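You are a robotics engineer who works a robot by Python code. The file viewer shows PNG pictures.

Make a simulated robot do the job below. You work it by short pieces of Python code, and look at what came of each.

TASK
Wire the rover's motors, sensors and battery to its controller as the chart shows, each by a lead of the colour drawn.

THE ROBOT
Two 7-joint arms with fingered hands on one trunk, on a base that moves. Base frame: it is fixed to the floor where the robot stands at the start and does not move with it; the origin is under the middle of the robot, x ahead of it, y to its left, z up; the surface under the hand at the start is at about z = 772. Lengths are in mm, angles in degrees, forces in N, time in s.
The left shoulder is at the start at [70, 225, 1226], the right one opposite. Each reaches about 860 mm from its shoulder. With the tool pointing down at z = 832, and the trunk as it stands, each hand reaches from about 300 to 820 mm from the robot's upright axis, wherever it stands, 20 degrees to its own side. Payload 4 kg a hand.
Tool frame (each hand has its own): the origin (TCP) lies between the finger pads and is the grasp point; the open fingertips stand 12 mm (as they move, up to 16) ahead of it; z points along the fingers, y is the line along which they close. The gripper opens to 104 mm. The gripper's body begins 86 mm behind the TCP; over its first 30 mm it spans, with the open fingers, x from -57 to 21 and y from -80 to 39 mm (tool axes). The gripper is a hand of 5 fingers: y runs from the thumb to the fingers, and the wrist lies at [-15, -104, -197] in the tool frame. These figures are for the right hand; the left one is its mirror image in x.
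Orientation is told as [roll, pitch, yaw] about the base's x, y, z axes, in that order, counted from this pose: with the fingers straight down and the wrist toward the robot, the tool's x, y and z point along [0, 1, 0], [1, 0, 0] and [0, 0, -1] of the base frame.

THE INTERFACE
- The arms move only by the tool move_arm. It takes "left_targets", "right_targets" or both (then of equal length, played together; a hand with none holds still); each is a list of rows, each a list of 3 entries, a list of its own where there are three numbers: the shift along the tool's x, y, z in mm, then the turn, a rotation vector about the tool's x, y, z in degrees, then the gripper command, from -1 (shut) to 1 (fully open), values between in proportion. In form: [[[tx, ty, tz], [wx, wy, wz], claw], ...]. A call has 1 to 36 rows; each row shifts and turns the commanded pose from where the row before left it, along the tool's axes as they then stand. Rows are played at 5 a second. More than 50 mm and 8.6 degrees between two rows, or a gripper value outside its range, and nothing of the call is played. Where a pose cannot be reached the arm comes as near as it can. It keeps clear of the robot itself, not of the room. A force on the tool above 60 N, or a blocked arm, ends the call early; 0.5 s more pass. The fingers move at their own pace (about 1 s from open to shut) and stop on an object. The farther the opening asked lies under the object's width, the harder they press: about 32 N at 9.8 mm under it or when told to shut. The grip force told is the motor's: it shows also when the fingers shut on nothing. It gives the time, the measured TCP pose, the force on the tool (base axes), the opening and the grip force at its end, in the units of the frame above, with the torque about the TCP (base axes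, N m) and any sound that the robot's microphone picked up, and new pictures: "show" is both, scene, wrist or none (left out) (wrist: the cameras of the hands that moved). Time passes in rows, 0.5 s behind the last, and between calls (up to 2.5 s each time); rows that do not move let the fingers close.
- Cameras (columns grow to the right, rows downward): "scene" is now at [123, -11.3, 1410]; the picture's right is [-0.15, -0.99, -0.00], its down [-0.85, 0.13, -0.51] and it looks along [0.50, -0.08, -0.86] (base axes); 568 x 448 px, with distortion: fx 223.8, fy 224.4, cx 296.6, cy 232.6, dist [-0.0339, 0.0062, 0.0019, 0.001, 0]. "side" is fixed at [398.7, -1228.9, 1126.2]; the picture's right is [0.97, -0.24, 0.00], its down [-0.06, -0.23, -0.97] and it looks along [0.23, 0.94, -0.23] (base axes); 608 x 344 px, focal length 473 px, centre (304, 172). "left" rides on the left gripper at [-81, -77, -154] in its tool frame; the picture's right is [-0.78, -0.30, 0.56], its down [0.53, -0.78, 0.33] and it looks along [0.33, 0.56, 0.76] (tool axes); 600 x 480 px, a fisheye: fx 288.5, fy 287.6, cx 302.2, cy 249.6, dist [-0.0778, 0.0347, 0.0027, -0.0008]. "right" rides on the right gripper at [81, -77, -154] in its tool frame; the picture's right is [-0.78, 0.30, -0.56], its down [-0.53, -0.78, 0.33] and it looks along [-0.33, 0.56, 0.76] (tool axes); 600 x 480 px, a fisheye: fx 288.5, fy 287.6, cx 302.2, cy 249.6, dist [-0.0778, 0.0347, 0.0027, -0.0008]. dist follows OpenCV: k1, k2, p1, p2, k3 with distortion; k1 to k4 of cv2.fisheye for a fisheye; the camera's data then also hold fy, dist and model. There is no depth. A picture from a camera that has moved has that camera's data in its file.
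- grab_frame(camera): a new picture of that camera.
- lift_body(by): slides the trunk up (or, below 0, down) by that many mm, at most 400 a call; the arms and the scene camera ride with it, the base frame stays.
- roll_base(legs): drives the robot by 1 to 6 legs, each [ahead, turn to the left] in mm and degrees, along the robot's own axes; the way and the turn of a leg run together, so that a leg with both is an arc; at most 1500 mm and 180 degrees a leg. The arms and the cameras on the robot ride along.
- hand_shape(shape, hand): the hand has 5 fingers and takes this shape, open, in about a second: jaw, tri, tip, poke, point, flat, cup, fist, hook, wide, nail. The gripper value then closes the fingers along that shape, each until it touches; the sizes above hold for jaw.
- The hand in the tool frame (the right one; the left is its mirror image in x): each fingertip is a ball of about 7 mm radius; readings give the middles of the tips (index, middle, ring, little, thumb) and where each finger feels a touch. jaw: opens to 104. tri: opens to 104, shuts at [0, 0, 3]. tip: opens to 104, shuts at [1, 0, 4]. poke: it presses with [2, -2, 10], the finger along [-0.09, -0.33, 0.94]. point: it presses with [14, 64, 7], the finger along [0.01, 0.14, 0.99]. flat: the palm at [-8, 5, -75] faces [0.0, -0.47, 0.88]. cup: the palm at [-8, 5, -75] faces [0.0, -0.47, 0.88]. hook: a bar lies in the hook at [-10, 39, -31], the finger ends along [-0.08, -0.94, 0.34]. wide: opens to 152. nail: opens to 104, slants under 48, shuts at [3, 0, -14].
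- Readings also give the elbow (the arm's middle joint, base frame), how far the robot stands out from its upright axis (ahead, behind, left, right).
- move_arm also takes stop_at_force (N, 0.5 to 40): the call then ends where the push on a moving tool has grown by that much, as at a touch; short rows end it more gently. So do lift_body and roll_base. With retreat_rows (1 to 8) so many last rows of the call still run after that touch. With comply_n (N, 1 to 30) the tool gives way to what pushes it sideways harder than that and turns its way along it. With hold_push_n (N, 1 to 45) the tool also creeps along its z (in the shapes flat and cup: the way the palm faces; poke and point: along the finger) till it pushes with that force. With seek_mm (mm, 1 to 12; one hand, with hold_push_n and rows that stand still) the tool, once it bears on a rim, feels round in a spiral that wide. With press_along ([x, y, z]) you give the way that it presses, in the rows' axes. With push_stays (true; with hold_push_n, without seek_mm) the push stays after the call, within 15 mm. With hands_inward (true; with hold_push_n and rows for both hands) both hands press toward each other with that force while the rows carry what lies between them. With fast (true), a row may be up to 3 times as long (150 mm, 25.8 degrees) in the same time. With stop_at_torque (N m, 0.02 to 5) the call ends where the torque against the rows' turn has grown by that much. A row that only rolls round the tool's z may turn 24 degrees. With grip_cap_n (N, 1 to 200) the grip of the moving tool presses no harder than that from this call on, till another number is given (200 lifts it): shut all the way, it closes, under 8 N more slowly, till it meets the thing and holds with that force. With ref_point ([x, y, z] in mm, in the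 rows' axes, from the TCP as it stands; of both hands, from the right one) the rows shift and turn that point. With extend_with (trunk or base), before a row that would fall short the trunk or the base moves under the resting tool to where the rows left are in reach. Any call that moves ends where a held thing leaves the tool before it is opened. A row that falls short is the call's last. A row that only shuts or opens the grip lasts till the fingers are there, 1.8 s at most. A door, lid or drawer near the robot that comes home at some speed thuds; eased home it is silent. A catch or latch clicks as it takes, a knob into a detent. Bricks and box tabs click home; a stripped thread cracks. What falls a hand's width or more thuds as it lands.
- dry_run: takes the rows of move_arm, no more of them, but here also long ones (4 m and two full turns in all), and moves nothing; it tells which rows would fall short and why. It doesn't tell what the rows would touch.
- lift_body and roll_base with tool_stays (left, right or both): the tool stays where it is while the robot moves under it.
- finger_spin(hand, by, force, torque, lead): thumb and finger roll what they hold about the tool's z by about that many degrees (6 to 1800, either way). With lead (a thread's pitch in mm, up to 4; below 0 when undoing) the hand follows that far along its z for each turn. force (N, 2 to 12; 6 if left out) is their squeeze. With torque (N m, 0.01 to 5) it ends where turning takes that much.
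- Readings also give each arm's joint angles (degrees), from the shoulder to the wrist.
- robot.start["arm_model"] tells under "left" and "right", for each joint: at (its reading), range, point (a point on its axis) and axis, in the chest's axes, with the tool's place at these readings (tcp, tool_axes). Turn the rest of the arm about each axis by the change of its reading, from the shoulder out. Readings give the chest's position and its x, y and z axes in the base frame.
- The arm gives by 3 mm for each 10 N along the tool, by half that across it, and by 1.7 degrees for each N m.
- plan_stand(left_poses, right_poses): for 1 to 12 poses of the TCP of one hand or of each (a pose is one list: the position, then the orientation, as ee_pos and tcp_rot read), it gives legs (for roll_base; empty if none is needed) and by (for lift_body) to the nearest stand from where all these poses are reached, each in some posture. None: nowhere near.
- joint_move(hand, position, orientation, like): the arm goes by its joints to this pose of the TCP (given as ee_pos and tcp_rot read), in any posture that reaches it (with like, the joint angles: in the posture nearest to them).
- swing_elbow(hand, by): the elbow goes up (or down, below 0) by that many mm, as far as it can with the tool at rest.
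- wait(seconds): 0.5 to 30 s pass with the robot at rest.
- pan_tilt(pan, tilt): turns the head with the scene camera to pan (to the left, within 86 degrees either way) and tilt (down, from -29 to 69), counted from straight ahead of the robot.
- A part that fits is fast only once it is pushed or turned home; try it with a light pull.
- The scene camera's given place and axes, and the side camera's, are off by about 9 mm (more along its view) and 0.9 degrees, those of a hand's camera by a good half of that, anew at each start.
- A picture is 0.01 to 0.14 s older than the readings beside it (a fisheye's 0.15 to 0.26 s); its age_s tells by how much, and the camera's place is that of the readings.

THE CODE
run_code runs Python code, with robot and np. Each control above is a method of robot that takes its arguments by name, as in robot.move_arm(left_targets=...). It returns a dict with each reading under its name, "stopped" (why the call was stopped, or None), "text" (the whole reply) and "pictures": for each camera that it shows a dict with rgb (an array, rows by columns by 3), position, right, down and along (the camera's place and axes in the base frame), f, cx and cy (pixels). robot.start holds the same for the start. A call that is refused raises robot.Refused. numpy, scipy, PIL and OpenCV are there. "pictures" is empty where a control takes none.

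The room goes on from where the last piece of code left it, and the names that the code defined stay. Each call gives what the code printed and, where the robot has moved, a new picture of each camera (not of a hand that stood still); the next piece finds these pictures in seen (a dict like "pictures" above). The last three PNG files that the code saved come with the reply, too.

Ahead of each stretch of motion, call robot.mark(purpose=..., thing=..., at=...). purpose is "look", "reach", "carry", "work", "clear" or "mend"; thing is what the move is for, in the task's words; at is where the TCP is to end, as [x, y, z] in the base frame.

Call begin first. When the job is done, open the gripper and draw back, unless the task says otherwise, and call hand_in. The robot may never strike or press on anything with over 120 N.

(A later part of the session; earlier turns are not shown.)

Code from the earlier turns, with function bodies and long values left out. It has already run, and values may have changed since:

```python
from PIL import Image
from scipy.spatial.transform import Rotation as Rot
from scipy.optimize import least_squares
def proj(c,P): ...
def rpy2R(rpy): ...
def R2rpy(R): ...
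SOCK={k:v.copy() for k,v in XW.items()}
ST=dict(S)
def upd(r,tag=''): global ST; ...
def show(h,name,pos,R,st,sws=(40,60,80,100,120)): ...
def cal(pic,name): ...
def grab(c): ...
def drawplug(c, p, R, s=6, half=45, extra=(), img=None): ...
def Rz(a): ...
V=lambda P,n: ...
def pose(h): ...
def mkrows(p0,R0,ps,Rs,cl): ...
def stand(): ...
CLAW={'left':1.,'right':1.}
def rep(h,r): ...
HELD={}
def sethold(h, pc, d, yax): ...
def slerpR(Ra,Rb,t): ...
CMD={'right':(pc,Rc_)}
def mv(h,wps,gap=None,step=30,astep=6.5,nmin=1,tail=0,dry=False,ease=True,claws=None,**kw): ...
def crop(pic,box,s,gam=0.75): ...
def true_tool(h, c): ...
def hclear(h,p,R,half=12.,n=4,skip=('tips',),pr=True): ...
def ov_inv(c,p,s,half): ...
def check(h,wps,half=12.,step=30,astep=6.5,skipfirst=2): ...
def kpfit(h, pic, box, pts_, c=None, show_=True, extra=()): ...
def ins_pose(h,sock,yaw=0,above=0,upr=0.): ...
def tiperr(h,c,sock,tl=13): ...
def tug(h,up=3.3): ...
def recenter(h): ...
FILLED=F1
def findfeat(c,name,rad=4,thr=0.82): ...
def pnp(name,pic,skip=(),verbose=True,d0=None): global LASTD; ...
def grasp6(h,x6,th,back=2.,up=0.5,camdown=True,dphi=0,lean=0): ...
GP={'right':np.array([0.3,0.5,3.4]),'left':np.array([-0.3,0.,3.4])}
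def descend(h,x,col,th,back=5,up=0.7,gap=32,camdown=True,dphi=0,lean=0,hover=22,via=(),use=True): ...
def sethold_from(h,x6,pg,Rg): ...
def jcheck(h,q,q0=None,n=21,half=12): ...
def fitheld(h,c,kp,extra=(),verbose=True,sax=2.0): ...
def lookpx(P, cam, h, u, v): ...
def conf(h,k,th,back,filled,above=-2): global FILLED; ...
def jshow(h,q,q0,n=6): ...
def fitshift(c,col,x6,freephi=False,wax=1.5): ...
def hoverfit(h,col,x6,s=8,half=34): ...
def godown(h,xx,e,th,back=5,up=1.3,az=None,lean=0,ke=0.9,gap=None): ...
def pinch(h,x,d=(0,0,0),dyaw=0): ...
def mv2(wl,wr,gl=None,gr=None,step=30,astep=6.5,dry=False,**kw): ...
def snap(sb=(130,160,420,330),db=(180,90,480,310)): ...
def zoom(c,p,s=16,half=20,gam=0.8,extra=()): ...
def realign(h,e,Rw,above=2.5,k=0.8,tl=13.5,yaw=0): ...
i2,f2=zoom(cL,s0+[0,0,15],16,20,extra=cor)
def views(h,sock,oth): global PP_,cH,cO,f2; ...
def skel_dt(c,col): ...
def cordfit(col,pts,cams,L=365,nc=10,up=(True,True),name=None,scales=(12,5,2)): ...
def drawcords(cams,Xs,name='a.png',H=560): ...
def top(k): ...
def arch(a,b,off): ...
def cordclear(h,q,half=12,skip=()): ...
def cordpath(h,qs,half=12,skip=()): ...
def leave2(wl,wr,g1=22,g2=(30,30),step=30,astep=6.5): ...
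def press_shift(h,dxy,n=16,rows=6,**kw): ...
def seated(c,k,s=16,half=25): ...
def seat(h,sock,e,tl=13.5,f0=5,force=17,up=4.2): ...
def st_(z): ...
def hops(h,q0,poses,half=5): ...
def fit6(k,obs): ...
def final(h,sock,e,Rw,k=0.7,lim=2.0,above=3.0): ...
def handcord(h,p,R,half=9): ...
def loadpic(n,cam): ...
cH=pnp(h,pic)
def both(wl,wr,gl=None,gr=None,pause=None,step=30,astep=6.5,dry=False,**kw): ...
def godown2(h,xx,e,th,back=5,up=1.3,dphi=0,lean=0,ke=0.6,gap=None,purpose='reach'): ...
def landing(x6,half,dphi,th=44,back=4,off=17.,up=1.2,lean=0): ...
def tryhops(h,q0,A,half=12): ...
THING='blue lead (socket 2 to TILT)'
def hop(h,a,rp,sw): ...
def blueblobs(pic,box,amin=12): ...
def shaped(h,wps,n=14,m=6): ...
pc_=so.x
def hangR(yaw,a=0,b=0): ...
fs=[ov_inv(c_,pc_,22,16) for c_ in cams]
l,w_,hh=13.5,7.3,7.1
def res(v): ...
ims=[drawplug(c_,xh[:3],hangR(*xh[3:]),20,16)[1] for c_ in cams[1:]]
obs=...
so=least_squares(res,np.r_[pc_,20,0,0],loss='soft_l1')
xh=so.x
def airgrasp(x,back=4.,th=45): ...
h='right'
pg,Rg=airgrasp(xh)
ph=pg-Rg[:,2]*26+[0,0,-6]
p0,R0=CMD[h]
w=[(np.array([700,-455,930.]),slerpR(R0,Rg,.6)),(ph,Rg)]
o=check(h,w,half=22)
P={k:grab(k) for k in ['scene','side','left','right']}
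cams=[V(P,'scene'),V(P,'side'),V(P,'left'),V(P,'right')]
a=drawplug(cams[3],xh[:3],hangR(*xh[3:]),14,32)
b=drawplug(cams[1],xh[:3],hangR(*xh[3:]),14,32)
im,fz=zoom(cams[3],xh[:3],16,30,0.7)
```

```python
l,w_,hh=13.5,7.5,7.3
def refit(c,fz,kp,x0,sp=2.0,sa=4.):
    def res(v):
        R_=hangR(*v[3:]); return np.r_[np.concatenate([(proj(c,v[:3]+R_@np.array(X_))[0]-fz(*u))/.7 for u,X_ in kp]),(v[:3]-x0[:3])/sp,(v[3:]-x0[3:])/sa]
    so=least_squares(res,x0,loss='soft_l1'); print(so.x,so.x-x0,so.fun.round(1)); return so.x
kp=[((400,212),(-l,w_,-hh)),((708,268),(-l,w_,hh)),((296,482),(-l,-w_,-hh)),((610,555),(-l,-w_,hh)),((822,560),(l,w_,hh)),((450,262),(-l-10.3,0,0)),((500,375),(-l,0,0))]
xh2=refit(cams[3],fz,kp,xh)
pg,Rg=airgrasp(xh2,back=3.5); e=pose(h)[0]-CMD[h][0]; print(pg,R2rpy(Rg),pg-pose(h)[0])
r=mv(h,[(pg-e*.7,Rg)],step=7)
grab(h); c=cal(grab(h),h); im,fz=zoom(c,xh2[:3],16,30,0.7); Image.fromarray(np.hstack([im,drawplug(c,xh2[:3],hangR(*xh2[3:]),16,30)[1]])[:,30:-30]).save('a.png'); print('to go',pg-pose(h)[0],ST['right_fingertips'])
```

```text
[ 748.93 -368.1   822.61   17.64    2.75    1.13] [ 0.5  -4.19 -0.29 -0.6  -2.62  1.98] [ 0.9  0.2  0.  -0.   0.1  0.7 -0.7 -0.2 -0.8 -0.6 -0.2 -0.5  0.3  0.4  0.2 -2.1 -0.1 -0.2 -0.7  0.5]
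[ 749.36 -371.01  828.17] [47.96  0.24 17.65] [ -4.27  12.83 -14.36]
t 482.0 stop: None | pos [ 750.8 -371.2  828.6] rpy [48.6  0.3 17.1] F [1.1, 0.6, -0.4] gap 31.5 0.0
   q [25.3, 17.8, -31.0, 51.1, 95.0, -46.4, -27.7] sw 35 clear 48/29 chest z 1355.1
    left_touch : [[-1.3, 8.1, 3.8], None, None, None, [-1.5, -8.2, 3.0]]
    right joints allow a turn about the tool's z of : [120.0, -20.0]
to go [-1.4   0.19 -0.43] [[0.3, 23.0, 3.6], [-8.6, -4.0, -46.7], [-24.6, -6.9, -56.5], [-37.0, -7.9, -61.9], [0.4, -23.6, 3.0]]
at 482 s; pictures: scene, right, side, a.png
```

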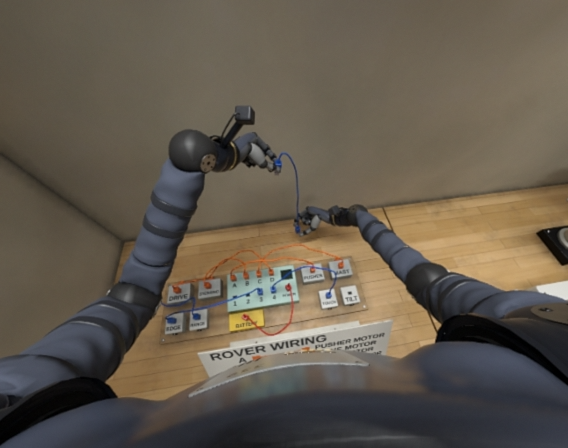

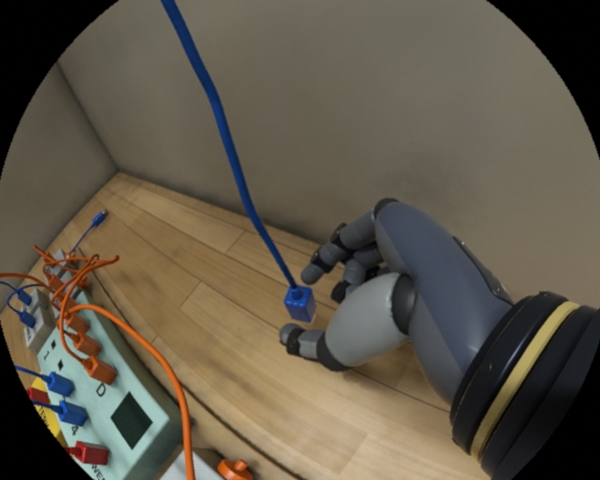

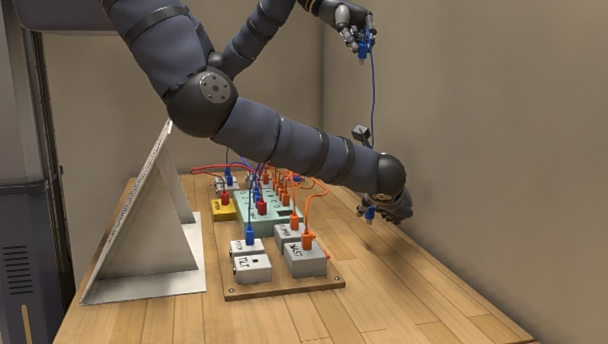

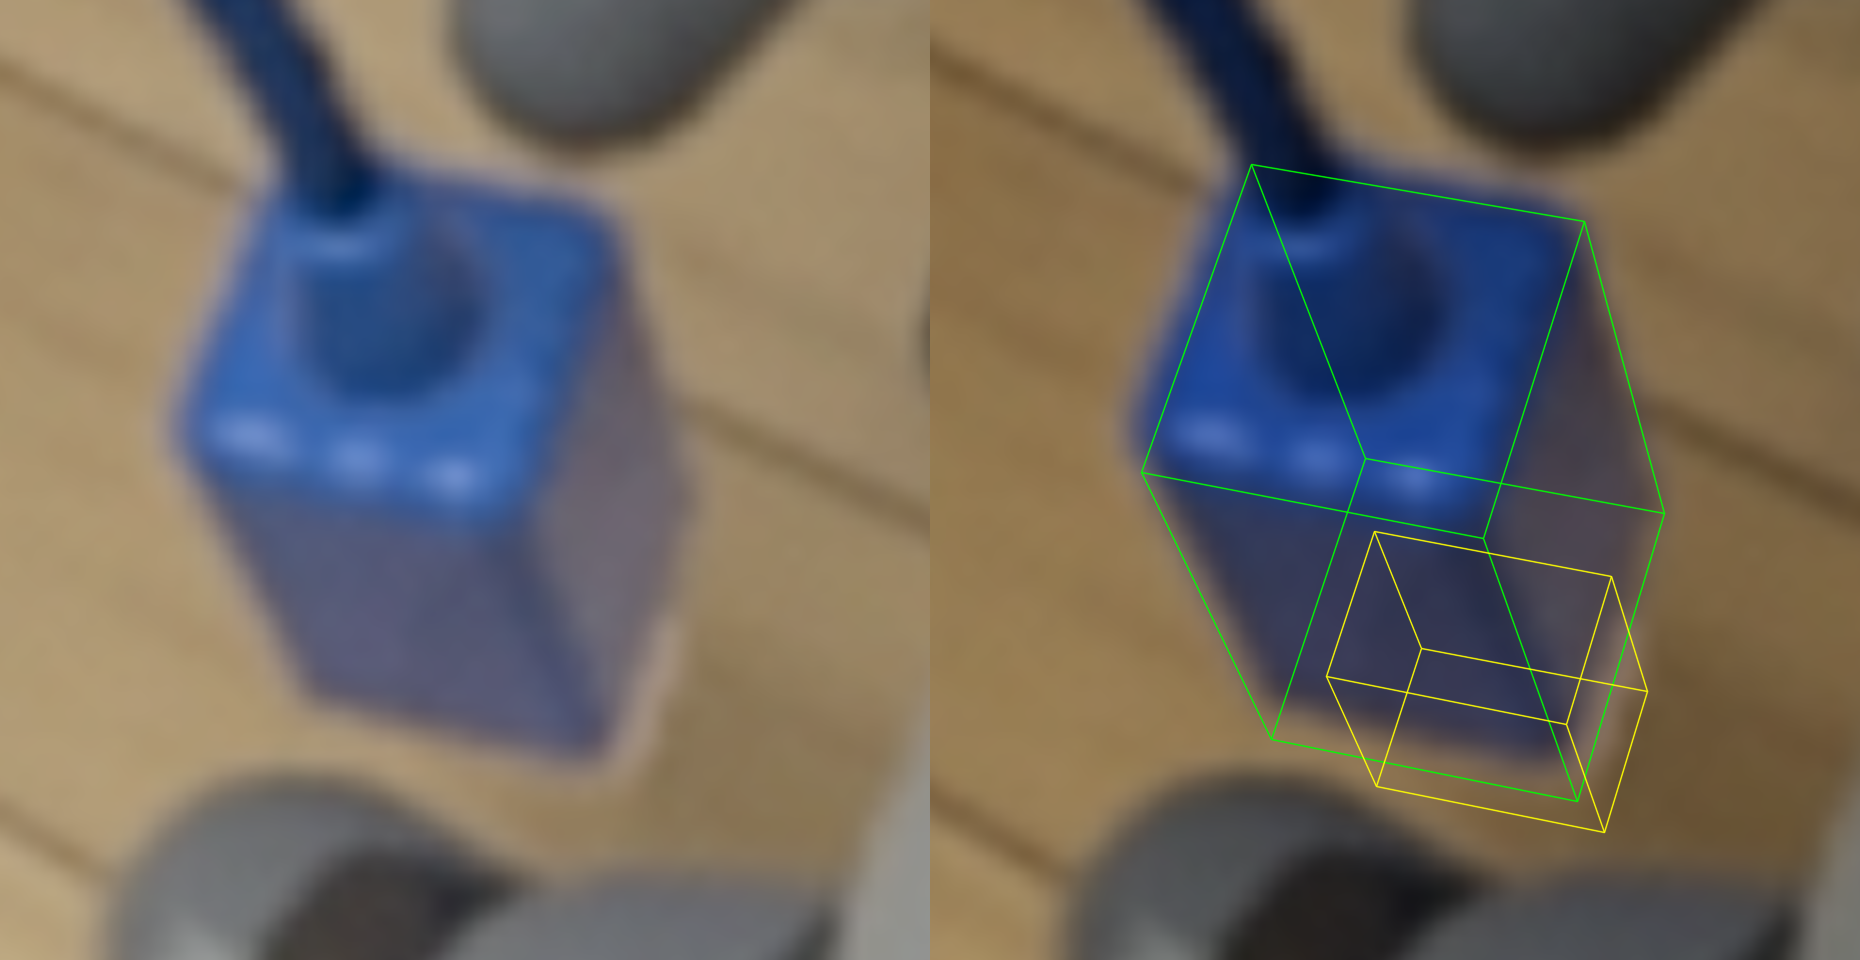

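```python
kp=[((308,145),(-l,w_,-hh)),((650,203),(-l,w_,hh)),((195,450),(-l,-w_,-hh)),((535,525),(-l,-w_,hh)),((730,500),(l,w_,hh)),((335,700),(l,-w_,-hh)),((640,778),(l,-w_,hh)),((372,205),(-l-10.3,0,0)),((415,325),(-l,0,0))]
xh3=refit(c,fz,kp,xh2); pg,Rg=airgrasp(xh3,back=3.8); p,R=pose(h); d=(pg+Rg@GP[h])-(p+R@GP[h]); print('d',d, 'in tool',R.T@d)
pc0,Rc0=CMD[h]; d=np.clip(d,-2,2)*.7
r=upd(robot.move_arm(right_targets=mkrows(pc0,Rc0,[pc0+d],[Rc0],[CLAW[h]])+[[[0,0,0],[0,0,0],-1]]),'pinch'); CMD[h]=(pc0+d,Rc0); CLAW[h]=-1.; rep(h,r); print(r['right_fingertips'][0],r['right_fingertips'][4])
p,R=pose(h); Rw=hangR(*xh3[3:]); sethold(h,R.T@(xh3[:3]-p),R.T@Rw[:,0],R.T@Rw[:,1]); recenter(h); print(HELD[h])
grab(h); pic=grab(h); Image.fromarray(crop(pic,(275,268,325,318),16,0.6)).save('a.png')
```

```text
[ 749.49 -367.39  823.13   16.19    2.78    0.06] [ 0.55  0.71  0.52 -1.45  0.03 -1.07] [ 0.5 -0.3 -0.6  0.1  0.1  0.  -0.1 -0.1  0.1 -0.8 -0.1  1.  -0.3  0.1 -0.2 -0.1  0.5  0.3  0.3  0.4  0.3 -0.4  0.  -0.3]
d [-0.93  0.86  0.36] in tool [ 0.99 -0.64  0.58]
t 483.9 stop: None | pos [ 748.9 -372.5  828.7] rpy [48.7  0.2 17.1] F [0.4, 0.5, -0.6] gap 10.8 11.7
   q [25.2, 17.9, -31.0, 51.3, 95.0, -46.3, -27.6] sw 35 clear 49/29 chest z 1355.1
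    left_touch : [[-1.6, 7.7, 4.0], None, None, None, [-0.6, -8.0, 2.7]]
    right_touch : [[1.4, 7.5, 4.2], None, None, None, [-0.5, -8.9, 3.3]]
    right joints allow a turn about the tool's z of : [120.0, -20.0]
[1.0, 11.2, 3.3] [-0.4, -14.9, 2.7]
(array([-1.07, -1.85,  7.14]), array([[-0.72,  0.  , -0.69],
       [ 0.02,  1.  , -0.01],
       [ 0.69, -0.02, -0.72]]))
at 484 s; pictures: scene, right, side, a.png
```

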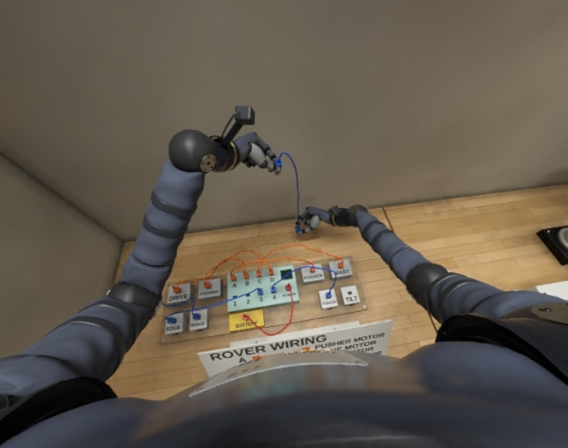

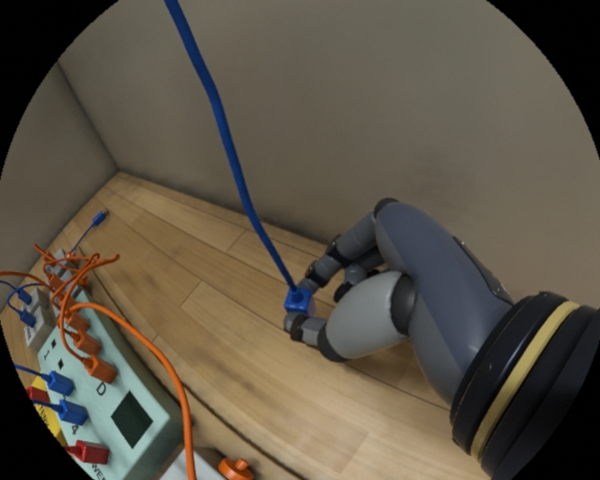

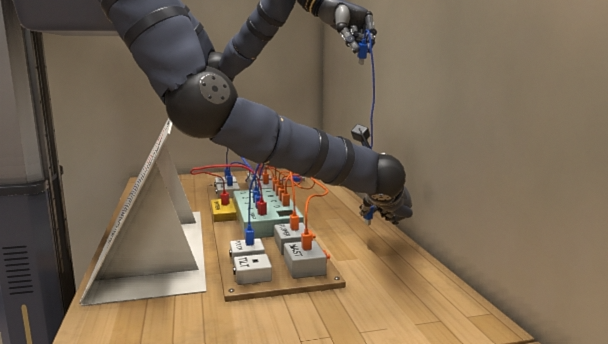

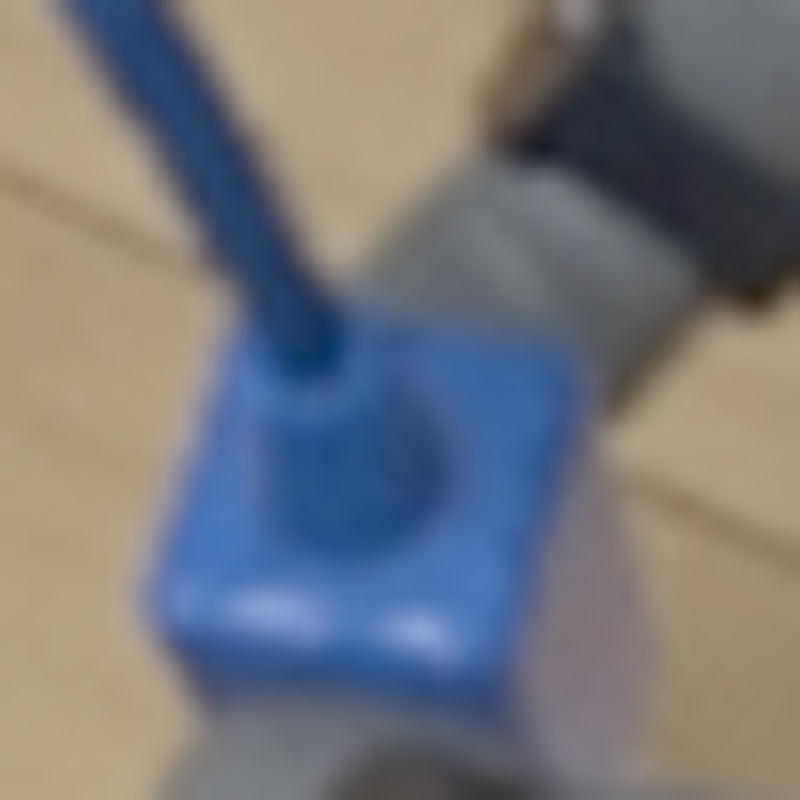

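```python
h='right'; c=cal(pic,h)
pts=[(597,345),(240,290),(135,620),(500,700),(355,470),(315,345),(668,665)]
for _ in range(2): kpfit(h,pic,(275,268),pts,c=c,show_=False)
pr_,Rr_=ins_pose('right','TILT',0,23); print(pr_,R2rpy(Rr_))
pR,RR_=CMD['right']; pL,RL_=CMD['left']
wr=[(np.array([715,-440,900.]),slerpR(RR_,Rr_,.3)),(np.array([600,-515,945.]),slerpR(RR_,Rr_,.7)),(np.array([508,-510,895.]),Rr_),(pr_,Rr_)]
wl=[(np.array([700,-300,1135.]),rpy2R((-43,0,0))),(np.array([625,-292,1050.]),rpy2R((-46,0,0)))]
o=mv2(wl,wr,dry=True)
for k in o: 
    cordpath(k,[x[0] for x in o[k]],12)
    print([(int(x[2]),int(x[3][0])) for x in o[k]])
```

```text
held change [-1.22 -1.01  1.92 -2.79  0.04 -2.31] res [-1.3  0.5  0.4  0.7  0.6 -1.  -1.1 -3.2  0.9  1.   0.1  0.3 -0.1 -0.7]
held [-1.52 -2.91  4.94] [-0.72 -0.02  0.69] [0.01 1.   0.04]
held change [-1.46 -0.8   0.48 -0.18  0.12 -0.02] res [-1.1  0.4  0.3  0.7  0.4 -0.8 -0.9 -2.9  1.   1.1  0.2  0.2 -0.1 -0.6]
held [-0.82 -3.66  3.55] [-0.72 -0.02  0.7 ] [0.01 1.   0.04]
[ 496.12 -503.2   840.48] [45.88 -1.33 -2.13]
n 16 ok True end [  5.  22. -33. 128.  22. -61.  62.] sw 39 clear min [57. 61.] end [ 57. 175.] maxstep 2.0 min|j6| 61.0
n 16 ok True end [-36.  38.  -7. 102. 105. -23. -30.] sw 44 clear min [28. 32.] end [ 28. 307.] maxstep 8.0 min|j6| 17.0
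every row is in reach
arms apart 231 span [319, 302, 287, 277, 272, 270, 271, 273, 277, 279, 284, 292, 302, 312, 320, 324]
left (('middle', 'wallB'), np.float64(87.29721140274773))
right (('thumb', 'TILTbox'), np.float64(34.66780646585437))
  cords: A 95(tips@15), 4 112(tips@15), L2 117(upper@4), D 155(little@15)
[(41, 97), (41, 93), (41, 90), (40, 86), (40, 84), (40, 82), (40, 81), (39, 79), (39, 76), (39, 73), (39, 71), (39, 67), (39, 65), (39, 61), (39, 58), (39, 56)]
  cords: C 52(tips@10), 4 66(tips@15), A 122(tips@5), D 183(tips@0)
[(36, 57), (38, 75), (40, 96), (42, 113), (43, 128), (45, 141), (47, 152), (50, 159), (53, 161), (56, 146), (58, 119), (58, 91), (56, 64), (51, 40), (46, 28), (44, 27)]
at 484 s; pictures: scene, side
```

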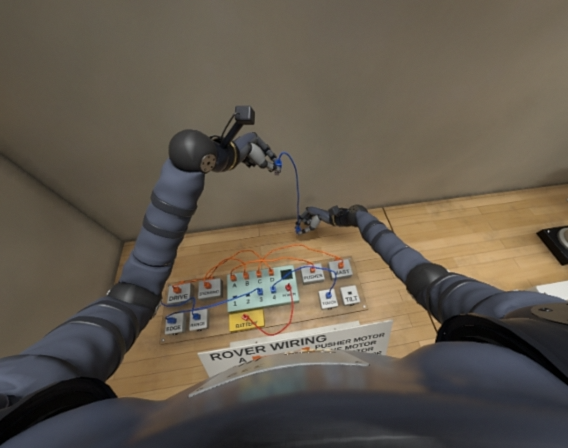

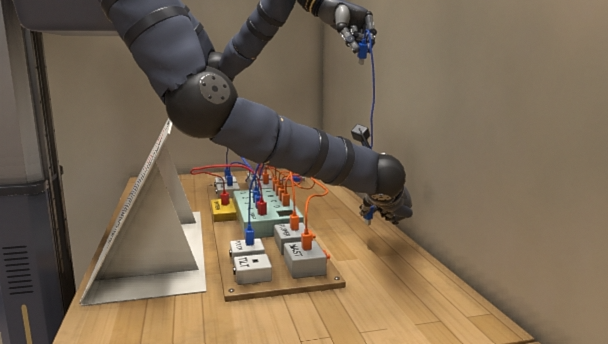

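```python
HELD['right']=(np.array([-1.4,-2.4,5.6]),HELD['right'][1]); pr_,Rr_=ins_pose('right','TILT',0,23)
wr[-1]=(pr_,Rr_); wl[-1]=(np.array([623,-295,1042.]),rpy2R((-46,0,0)))
robot.mark(purpose='carry',thing=THING,at=[float(x) for x in pr_])
r=mv2(wl,wr)
grab('right'); views('right','TILT','left')
```

```text
t 487.5 stop: None | pos [ 624.7 -295.3 1041.8] rpy [-45.9  -0.1   0.4] F [0.9, 0.0, -0.1] gap 10.7 12.6
   q [4.0, 21.5, -33.6, 127.4, 20.2, -60.5, 62.1] sw 39 clear 50/177 chest z 1355.7
    left_touch : [[-2.3, 7.5, 4.0], None, None, None, [-0.9, -7.5, 3.3]]
    right_touch : [[1.2, 7.3, 4.6], None, None, None, [-0.4, -8.4, 2.9]]
    left joints allow a turn about the tool's z of : [50.0, -60.0]
    right joints allow a turn about the tool's z of : [0.0, -160.0]
t 487.5 stop: None | pos [ 493.4 -502.3  846. ] rpy [46.3 -1.  -2.6] F [-0.5, -0.1, -0.3] gap 10.8 12.7
   q [-36.9, 37.9, -6.0, 103.3, 103.2, -23.2, -28.8] sw 44 clear 26/309 chest z 1355.7
    left_touch : [[-2.3, 7.5, 4.0], None, None, None, [-0.9, -7.5, 3.3]]
    right_touch : [[1.2, 7.3, 4.6], None, None, None, [-0.4, -8.4, 2.9]]
    left joints allow a turn about the tool's z of : [50.0, -60.0]
    right joints allow a turn about the tool's z of : [0.0, -160.0]
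pnp right 15 ['1', '2'] [ 0.51 -0.56 -0.15  0.1  -0.33 -0.08] res med 0.09 max 0.37
pnp left 17 ['1'] [-0.04 -0.53 -0.76 -0.02  0.11  0.04] res med 0.03 max 0.68
[1.0, 11.2, 3.3] [-0.4, -14.9, 2.7]
at 487 s; pictures: scene, right, left, side, a.png
```

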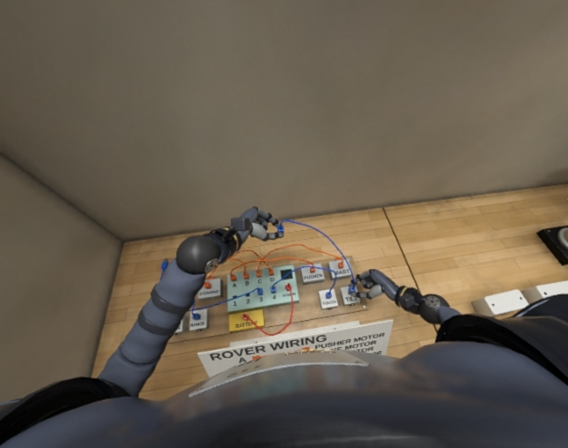

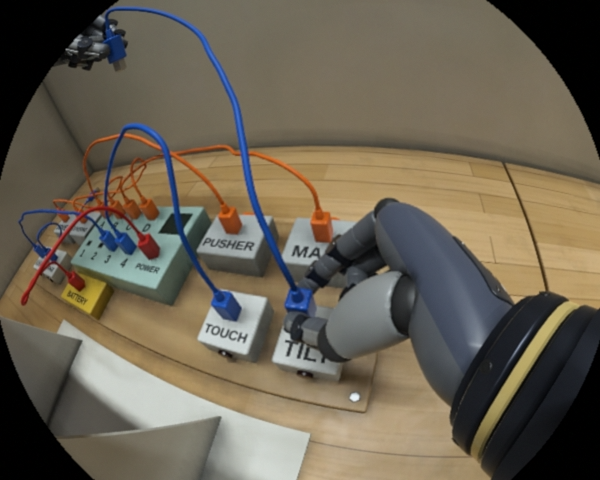

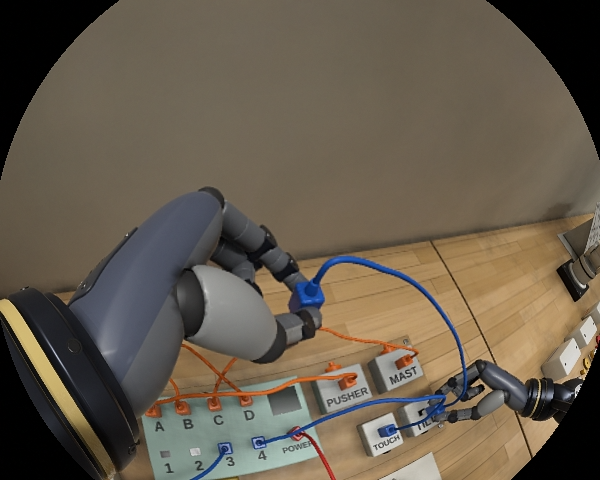

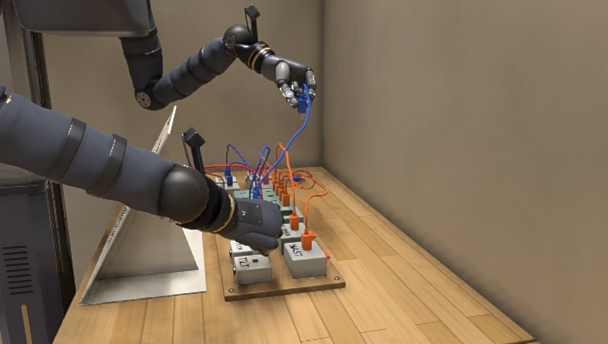

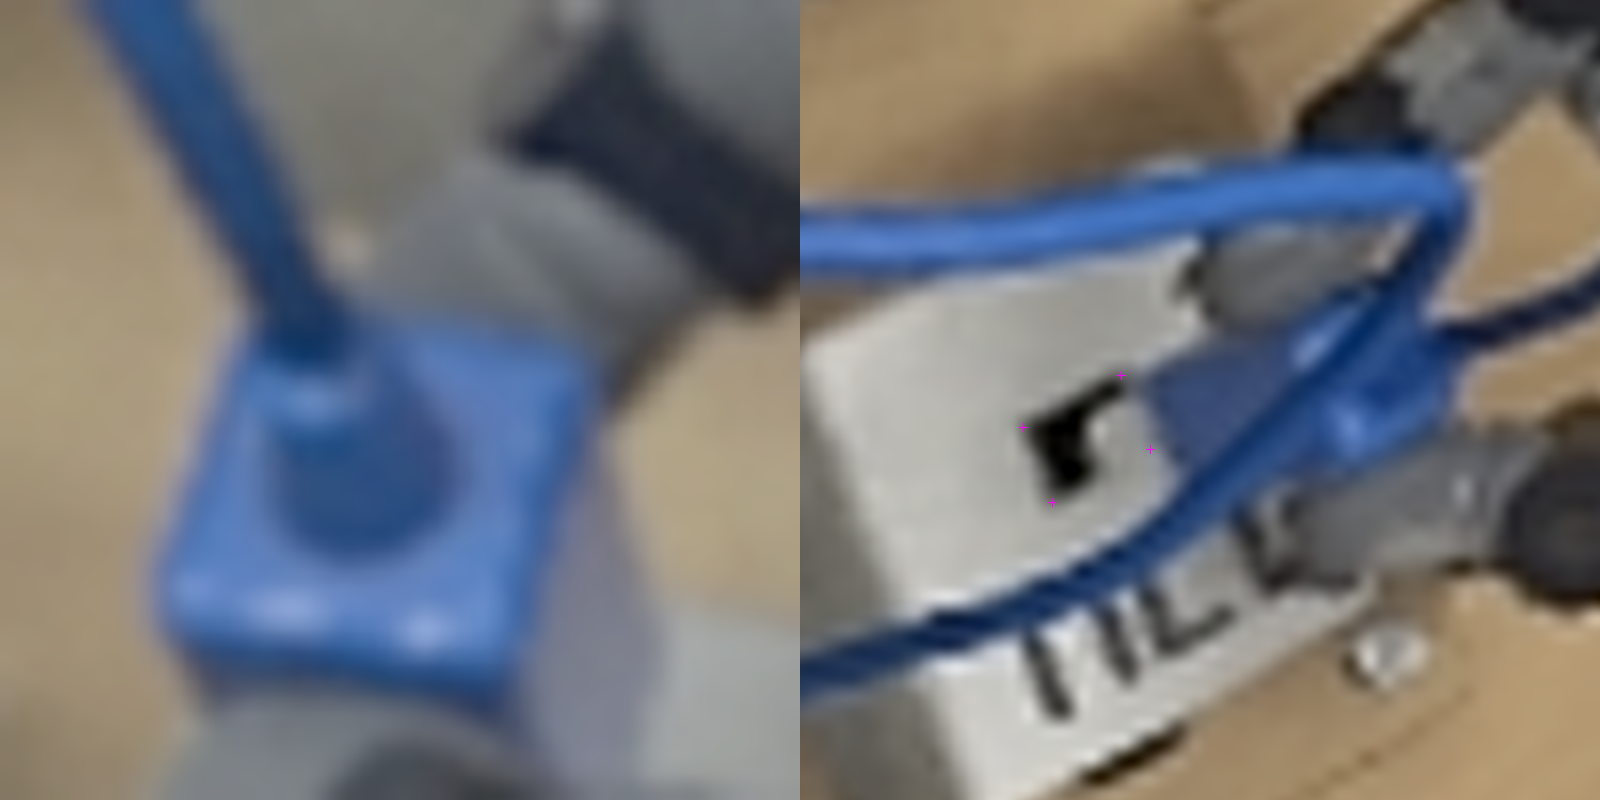

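```python
h='right'
ex=[(cO,f2(335,375),(13.5,7.5,-7.3),.6),(cO,f2(562,472),(-13.5,-7.5,-7.3),.6),(cO,f2(660,405),(-13.5,-7.5,7.3),.7),(cO,f2(492,335),(-13.5,7.5,-7.3),.9),(cO,f2(288,424),(26.5,3.85,-5.75),.6),(cO,f2(645,340),(-23.8,0,0),1.0)]
pts=[(607,350),(245,292),(148,625),(510,692),(365,465),(315,350),(672,660)]
for _ in range(2): kpfit(h,PP_[h],(275,268),pts,c=cH,extra=ex,show_=False)
e,Rw=tiperr(h,cH,'TILT',13.5)
pt,Rt=true_tool(h,cH); pw=pt+Rt@HELD[h][0]; s0=SOCK['TILT']; cor=[s0+[a*4.5,b*6.5,0] for a in(-1,1) for b in(-1,1)]
cs=cal(grab('side'),'side')
Image.fromarray(np.hstack([drawplug(cH,pw,Rw,12,25)[1],drawplug(cO,pw,Rw,15,20,extra=cor)[1],drawplug(cs,pw,Rw,12,25,extra=cor)[1]])).save('k.png')
```

```text
held change [ 0.86  0.04  0.49 -0.52 -0.52  0.38] res [-2.2  0.2  0.3  1.1  0.1 -0.9 -1.4 -2.2  0.4  2.   0.6  0.5 -0.  -0.6  0.2  0.4 -0.8 -0.5  0.7 -0.7  0.5 -0.4  0.1  0.1  0.4  0.2]
held [-2.36 -2.36  5.85] [-0.72 -0.02  0.69] [0.02 1.   0.04]
held change [ 0.06  0.02  0.01 -0.05 -0.07 -0.03] res [-2.2  0.2  0.3  1.1  0.2 -0.8 -1.4 -2.3  0.4  2.   0.6  0.5  0.  -0.6  0.2  0.4 -0.8 -0.5  0.7 -0.7  0.5 -0.4  0.1  0.1  0.4  0.2]
held [-2.41 -2.34  5.89] [-0.72 -0.02  0.69] [0.02 1.   0.05]
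tip-socket [-0.73  2.11 13.01] axis [ 0.  0. -1.] yaw 0.4
at 487 s; pictures: k.png
```

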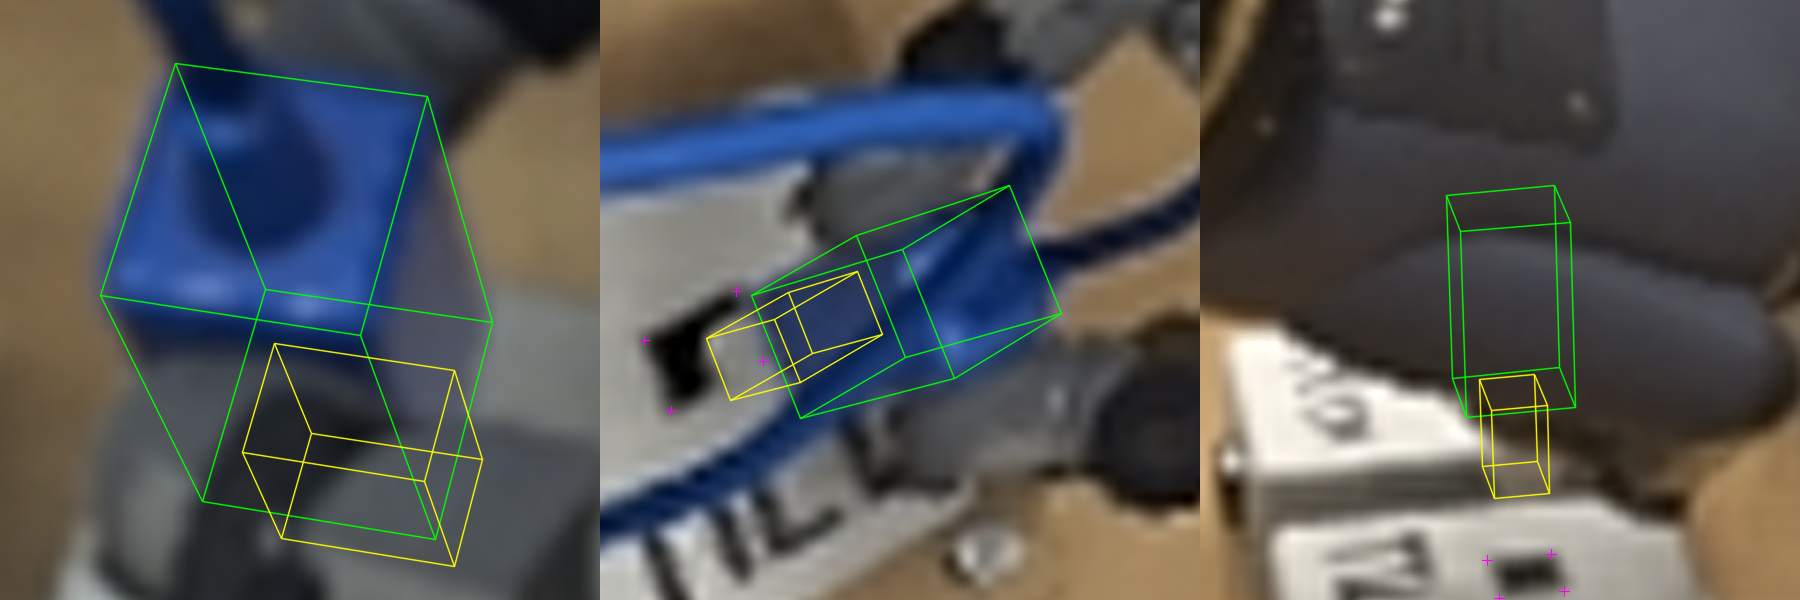

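```python
ok=final(h,'TILT',e,Rw,k=0.6,above=3); print(ok)
```

```text
t 488.4 stop: None | pos [ 494.8 -503.8  834.5] rpy [46.2 -1.  -2.5] F [-0.3, 0.4, 0.1] gap 10.8 12.0
   q [-35.9, 36.3, -5.7, 100.9, 104.2, -24.7, -31.4] sw 42 clear 30/309 chest z 1355.7
    left_touch : [[-1.8, 8.2, 4.2], None, None, None, [-1.0, -8.3, 2.7]]
    right_touch : [[1.4, 7.1, 3.2], None, None, None, [0.2, -9.3, 2.3]]
    right joints allow a turn about the tool's z of : [0.0, -160.0]
   tips moved [[0.0, 0.0, 0.0], [0.0, 0.0, 0.0]]
pnp right 14 ['1', '2'] [-0.45 -1.07 -1.37  0.07  0.16  0.1 ] res med 0.07 max 0.27
tip-socket [ 0.41 -0.47  2.6 ] axis [ 0.   -0.01 -1.  ] yaw -0.0
t 490.4 stop: stopped in row 8 (right hand): the force on the tool changed by as much as was asked; the commanded pose now lies on the row's line, as far along as the tool got | pos [ 495.  -504.   823.7] rpy [46.2 -1.  -2.6] F [0.3, 0.3, 1.3] gap 10.8 11.5
   q [-34.9, 34.6, -5.6, 98.5, 104.9, -26.0, -33.8] sw 40 clear 33/309 chest z 1355.6
    left_touch : [[-1.7, 7.9, 3.8], None, None, None, [-0.2, -8.0, 3.2]]
    right_touch : [[2.3, 7.1, 4.2], None, None, None, [1.3, -8.1, 2.9]]
    right joints allow a turn about the tool's z of : [0.0, -160.0]
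    stopped in row 8 (right hand) : the force on the tool changed by as much as was asked; the commanded pose now lies on the row's line, as far along as the tool got
   tip in 8.2 of 13.5
t 492.0 stop: None | pos [ 494.7 -502.6  821.9] rpy [46.7 -1.3 -2.4] F [-2.9, -0.7, 16.7] gap 8.6 32.0
   q [-34.3, 33.6, -5.2, 97.3, 105.8, -27.3, -35.4] sw 39 clear 36/308 chest z 1355.0
    left_mean force : [0.18, -0.06, 0.0]
    left_touch : [[-0.8, 7.6, 4.4], None, None, None, [-1.1, -8.1, 2.6]]
    right_mean force : [-2.74, -1.17, 13.62]
    right_touch : [[1.2, 8.3, 4.4], None, None, None, [2.6, -8.3, 1.9]]
    right joints allow a turn about the tool's z of : [0.0, -150.0]
   sank 1.8 cmd [ 494.55 -504.24  814.73]
   total 12.5 of 16.1
False
at 492 s; pictures: scene, right, side
```

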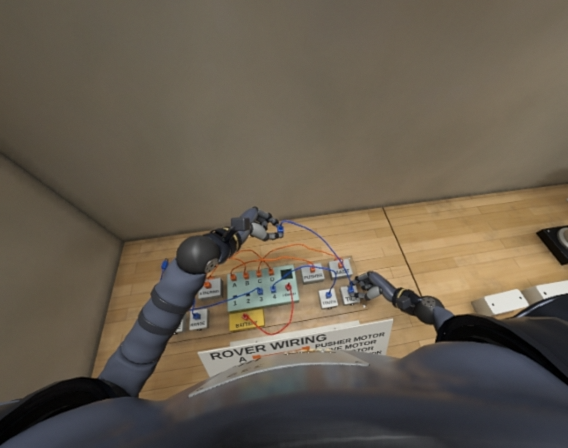

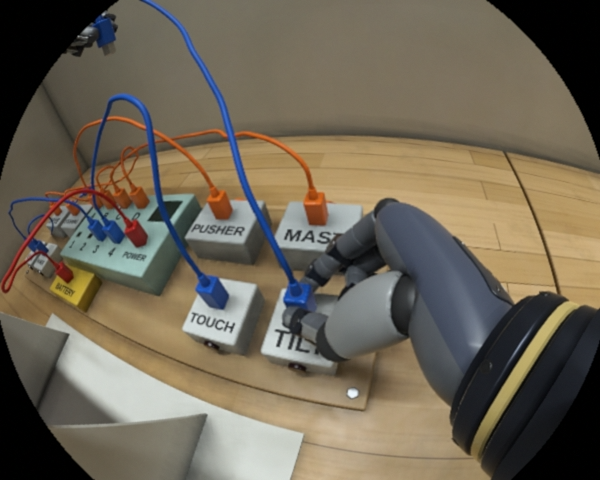

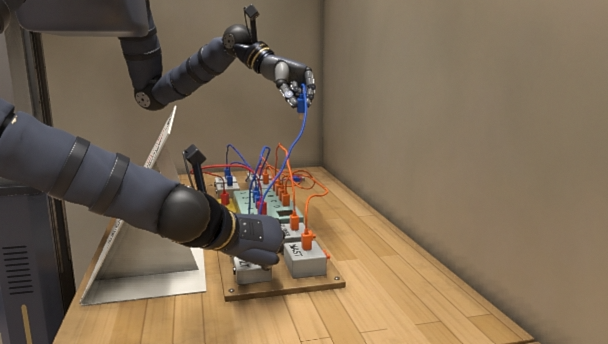

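```python
r=press_shift(h,(-2.8,-1.2),20,7); print(r['text'][-300:] if 'heard' in r['text'] else 'no sound')
```

```text
t 493.6 stop: None | pos [ 493.8 -504.   817.4] rpy [46.7 -1.5 -2.6] F [-1.6, -0.8, 18.1] gap 8.8 31.8
   q [-34.1, 32.4, -4.4, 96.0, 106.8, -28.4, -37.6] sw 38 clear 38/309 chest z 1355.1
    left_mean force : [0.18, 0.14, 0.09]
    left_touch : [[-2.3, 8.1, 4.4], None, None, None, [-1.3, -8.3, 3.5]]
    right_mean force : [-0.25, -0.18, 14.39]
    right_touch : [[1.5, 8.4, 4.2], None, None, None, [3.5, -6.7, 1.4]]
    right joints allow a turn about the tool's z of : [0.0, -150.0]
    heard : snap
   sank 4.6 cmd [ 492.01 -505.05  808.7 ]
trunk travel left (down, up): [-850.0, 90.0]
robot x, y, heading: [201.8, -279.2, -0.7]
stands out: [464.0, 270.0, 410.0, 469.0]
chest position: [199.0, -277.0, 1355.1]
chest axes: [[0.9999, -0.0127, 0.0013], [0.0127, 0.9999, -0.0007], [-0.0012, 0.0007, 1.0]]
head pan, tilt: [-8.7, 59.6]
heard: snap
at 494 s; pictures: scene, right, side
```

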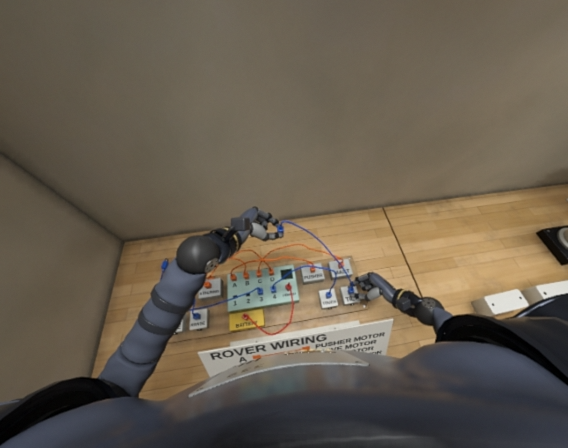

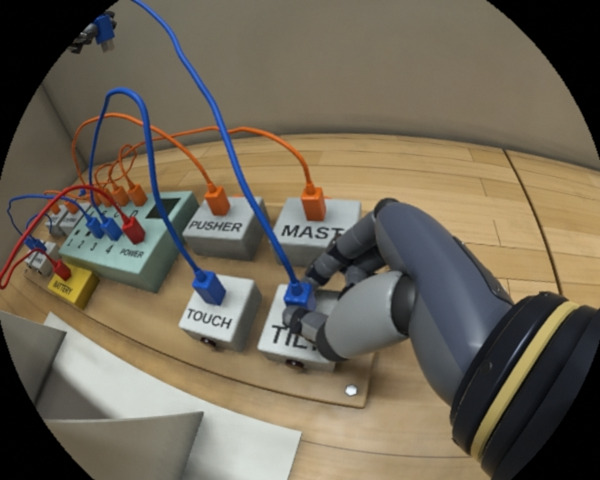

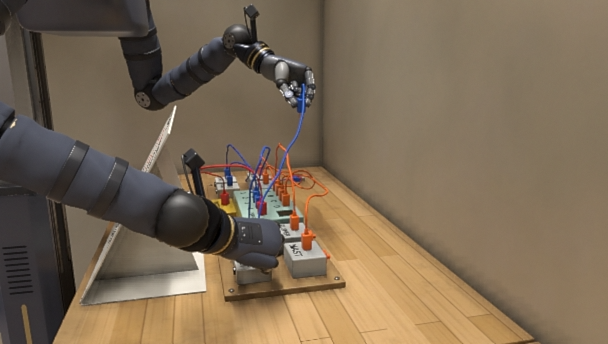

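```python
r=tug('right',4.2)
if r['right_ft_force'][2]<-3: FILLED.add('TILT')
grab('right'); P={k:grab(k) for k in ['scene','side','left','right']}
cams=[V(P,'scene'),V(P,'side'),pnp('left',P['left']),pnp('right',P['right'])]
pt,Rt=true_tool('left',cams[2]); lt=pt+Rt@(HELD['left'][0]-HELD['left'][1][:,0]*23.8); print(lt)
for L in (365,378):
    X=cordfit('blue',[top('TILT'),(495,-495,890),(520,-475,960),(570,-425,1030),(610,-350,1075),(622,-305,1080),lt],cams,L=L,scales=(10,5,2))
drawcords(cams,[X],'a.png',H=600)
```

```text
t 494.4 stop: None | pos [ 492.2 -504.1  820.5] rpy [46.2 -1.  -2.7] F [0.7, 1.5, -6.6] gap 8.5 32.5
   q [-35.0, 33.5, -5.1, 97.8, 105.1, -26.7, -35.0] sw 39 clear 33/312 chest z 1355.3
    left_touch : [[-2.3, 9.2, 4.0], None, None, None, [-0.9, -8.1, 3.0]]
    right_touch : [[0.1, 8.8, 4.1], None, None, None, [-0.8, -7.6, 1.5]]
    right joints allow a turn about the tool's z of : [0.0, -150.0]
pnp left 18 ['1'] [-0.54 -0.47 -0.49  0.04  0.12  0.04] res med 0.04 max 0.74
pnp right 14 ['1', '2'] [-0.24  0.06  0.84  0.01  0.13  0.07] res med 0.08 max 0.34
[ 624.28 -299.2  1058.91]
len 388 [[493, -501, 838], [499, -494, 873], [509, -481, 901], [523, -470, 922], [538, -455, 935], [541, -415, 938], [557, -392, 958], [590, -396, 1004], [607, -367, 1038], [617, -319, 1045]]
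len 391 [[493, -501, 838], [499, -494, 874], [509, -481, 902], [524, -470, 923], [539, -454, 936], [542, -413, 936], [557, -391, 956], [590, -397, 1003], [607, -367, 1038], [617, -319, 1044]]
at 495 s; pictures: scene, right, side, a.png
```

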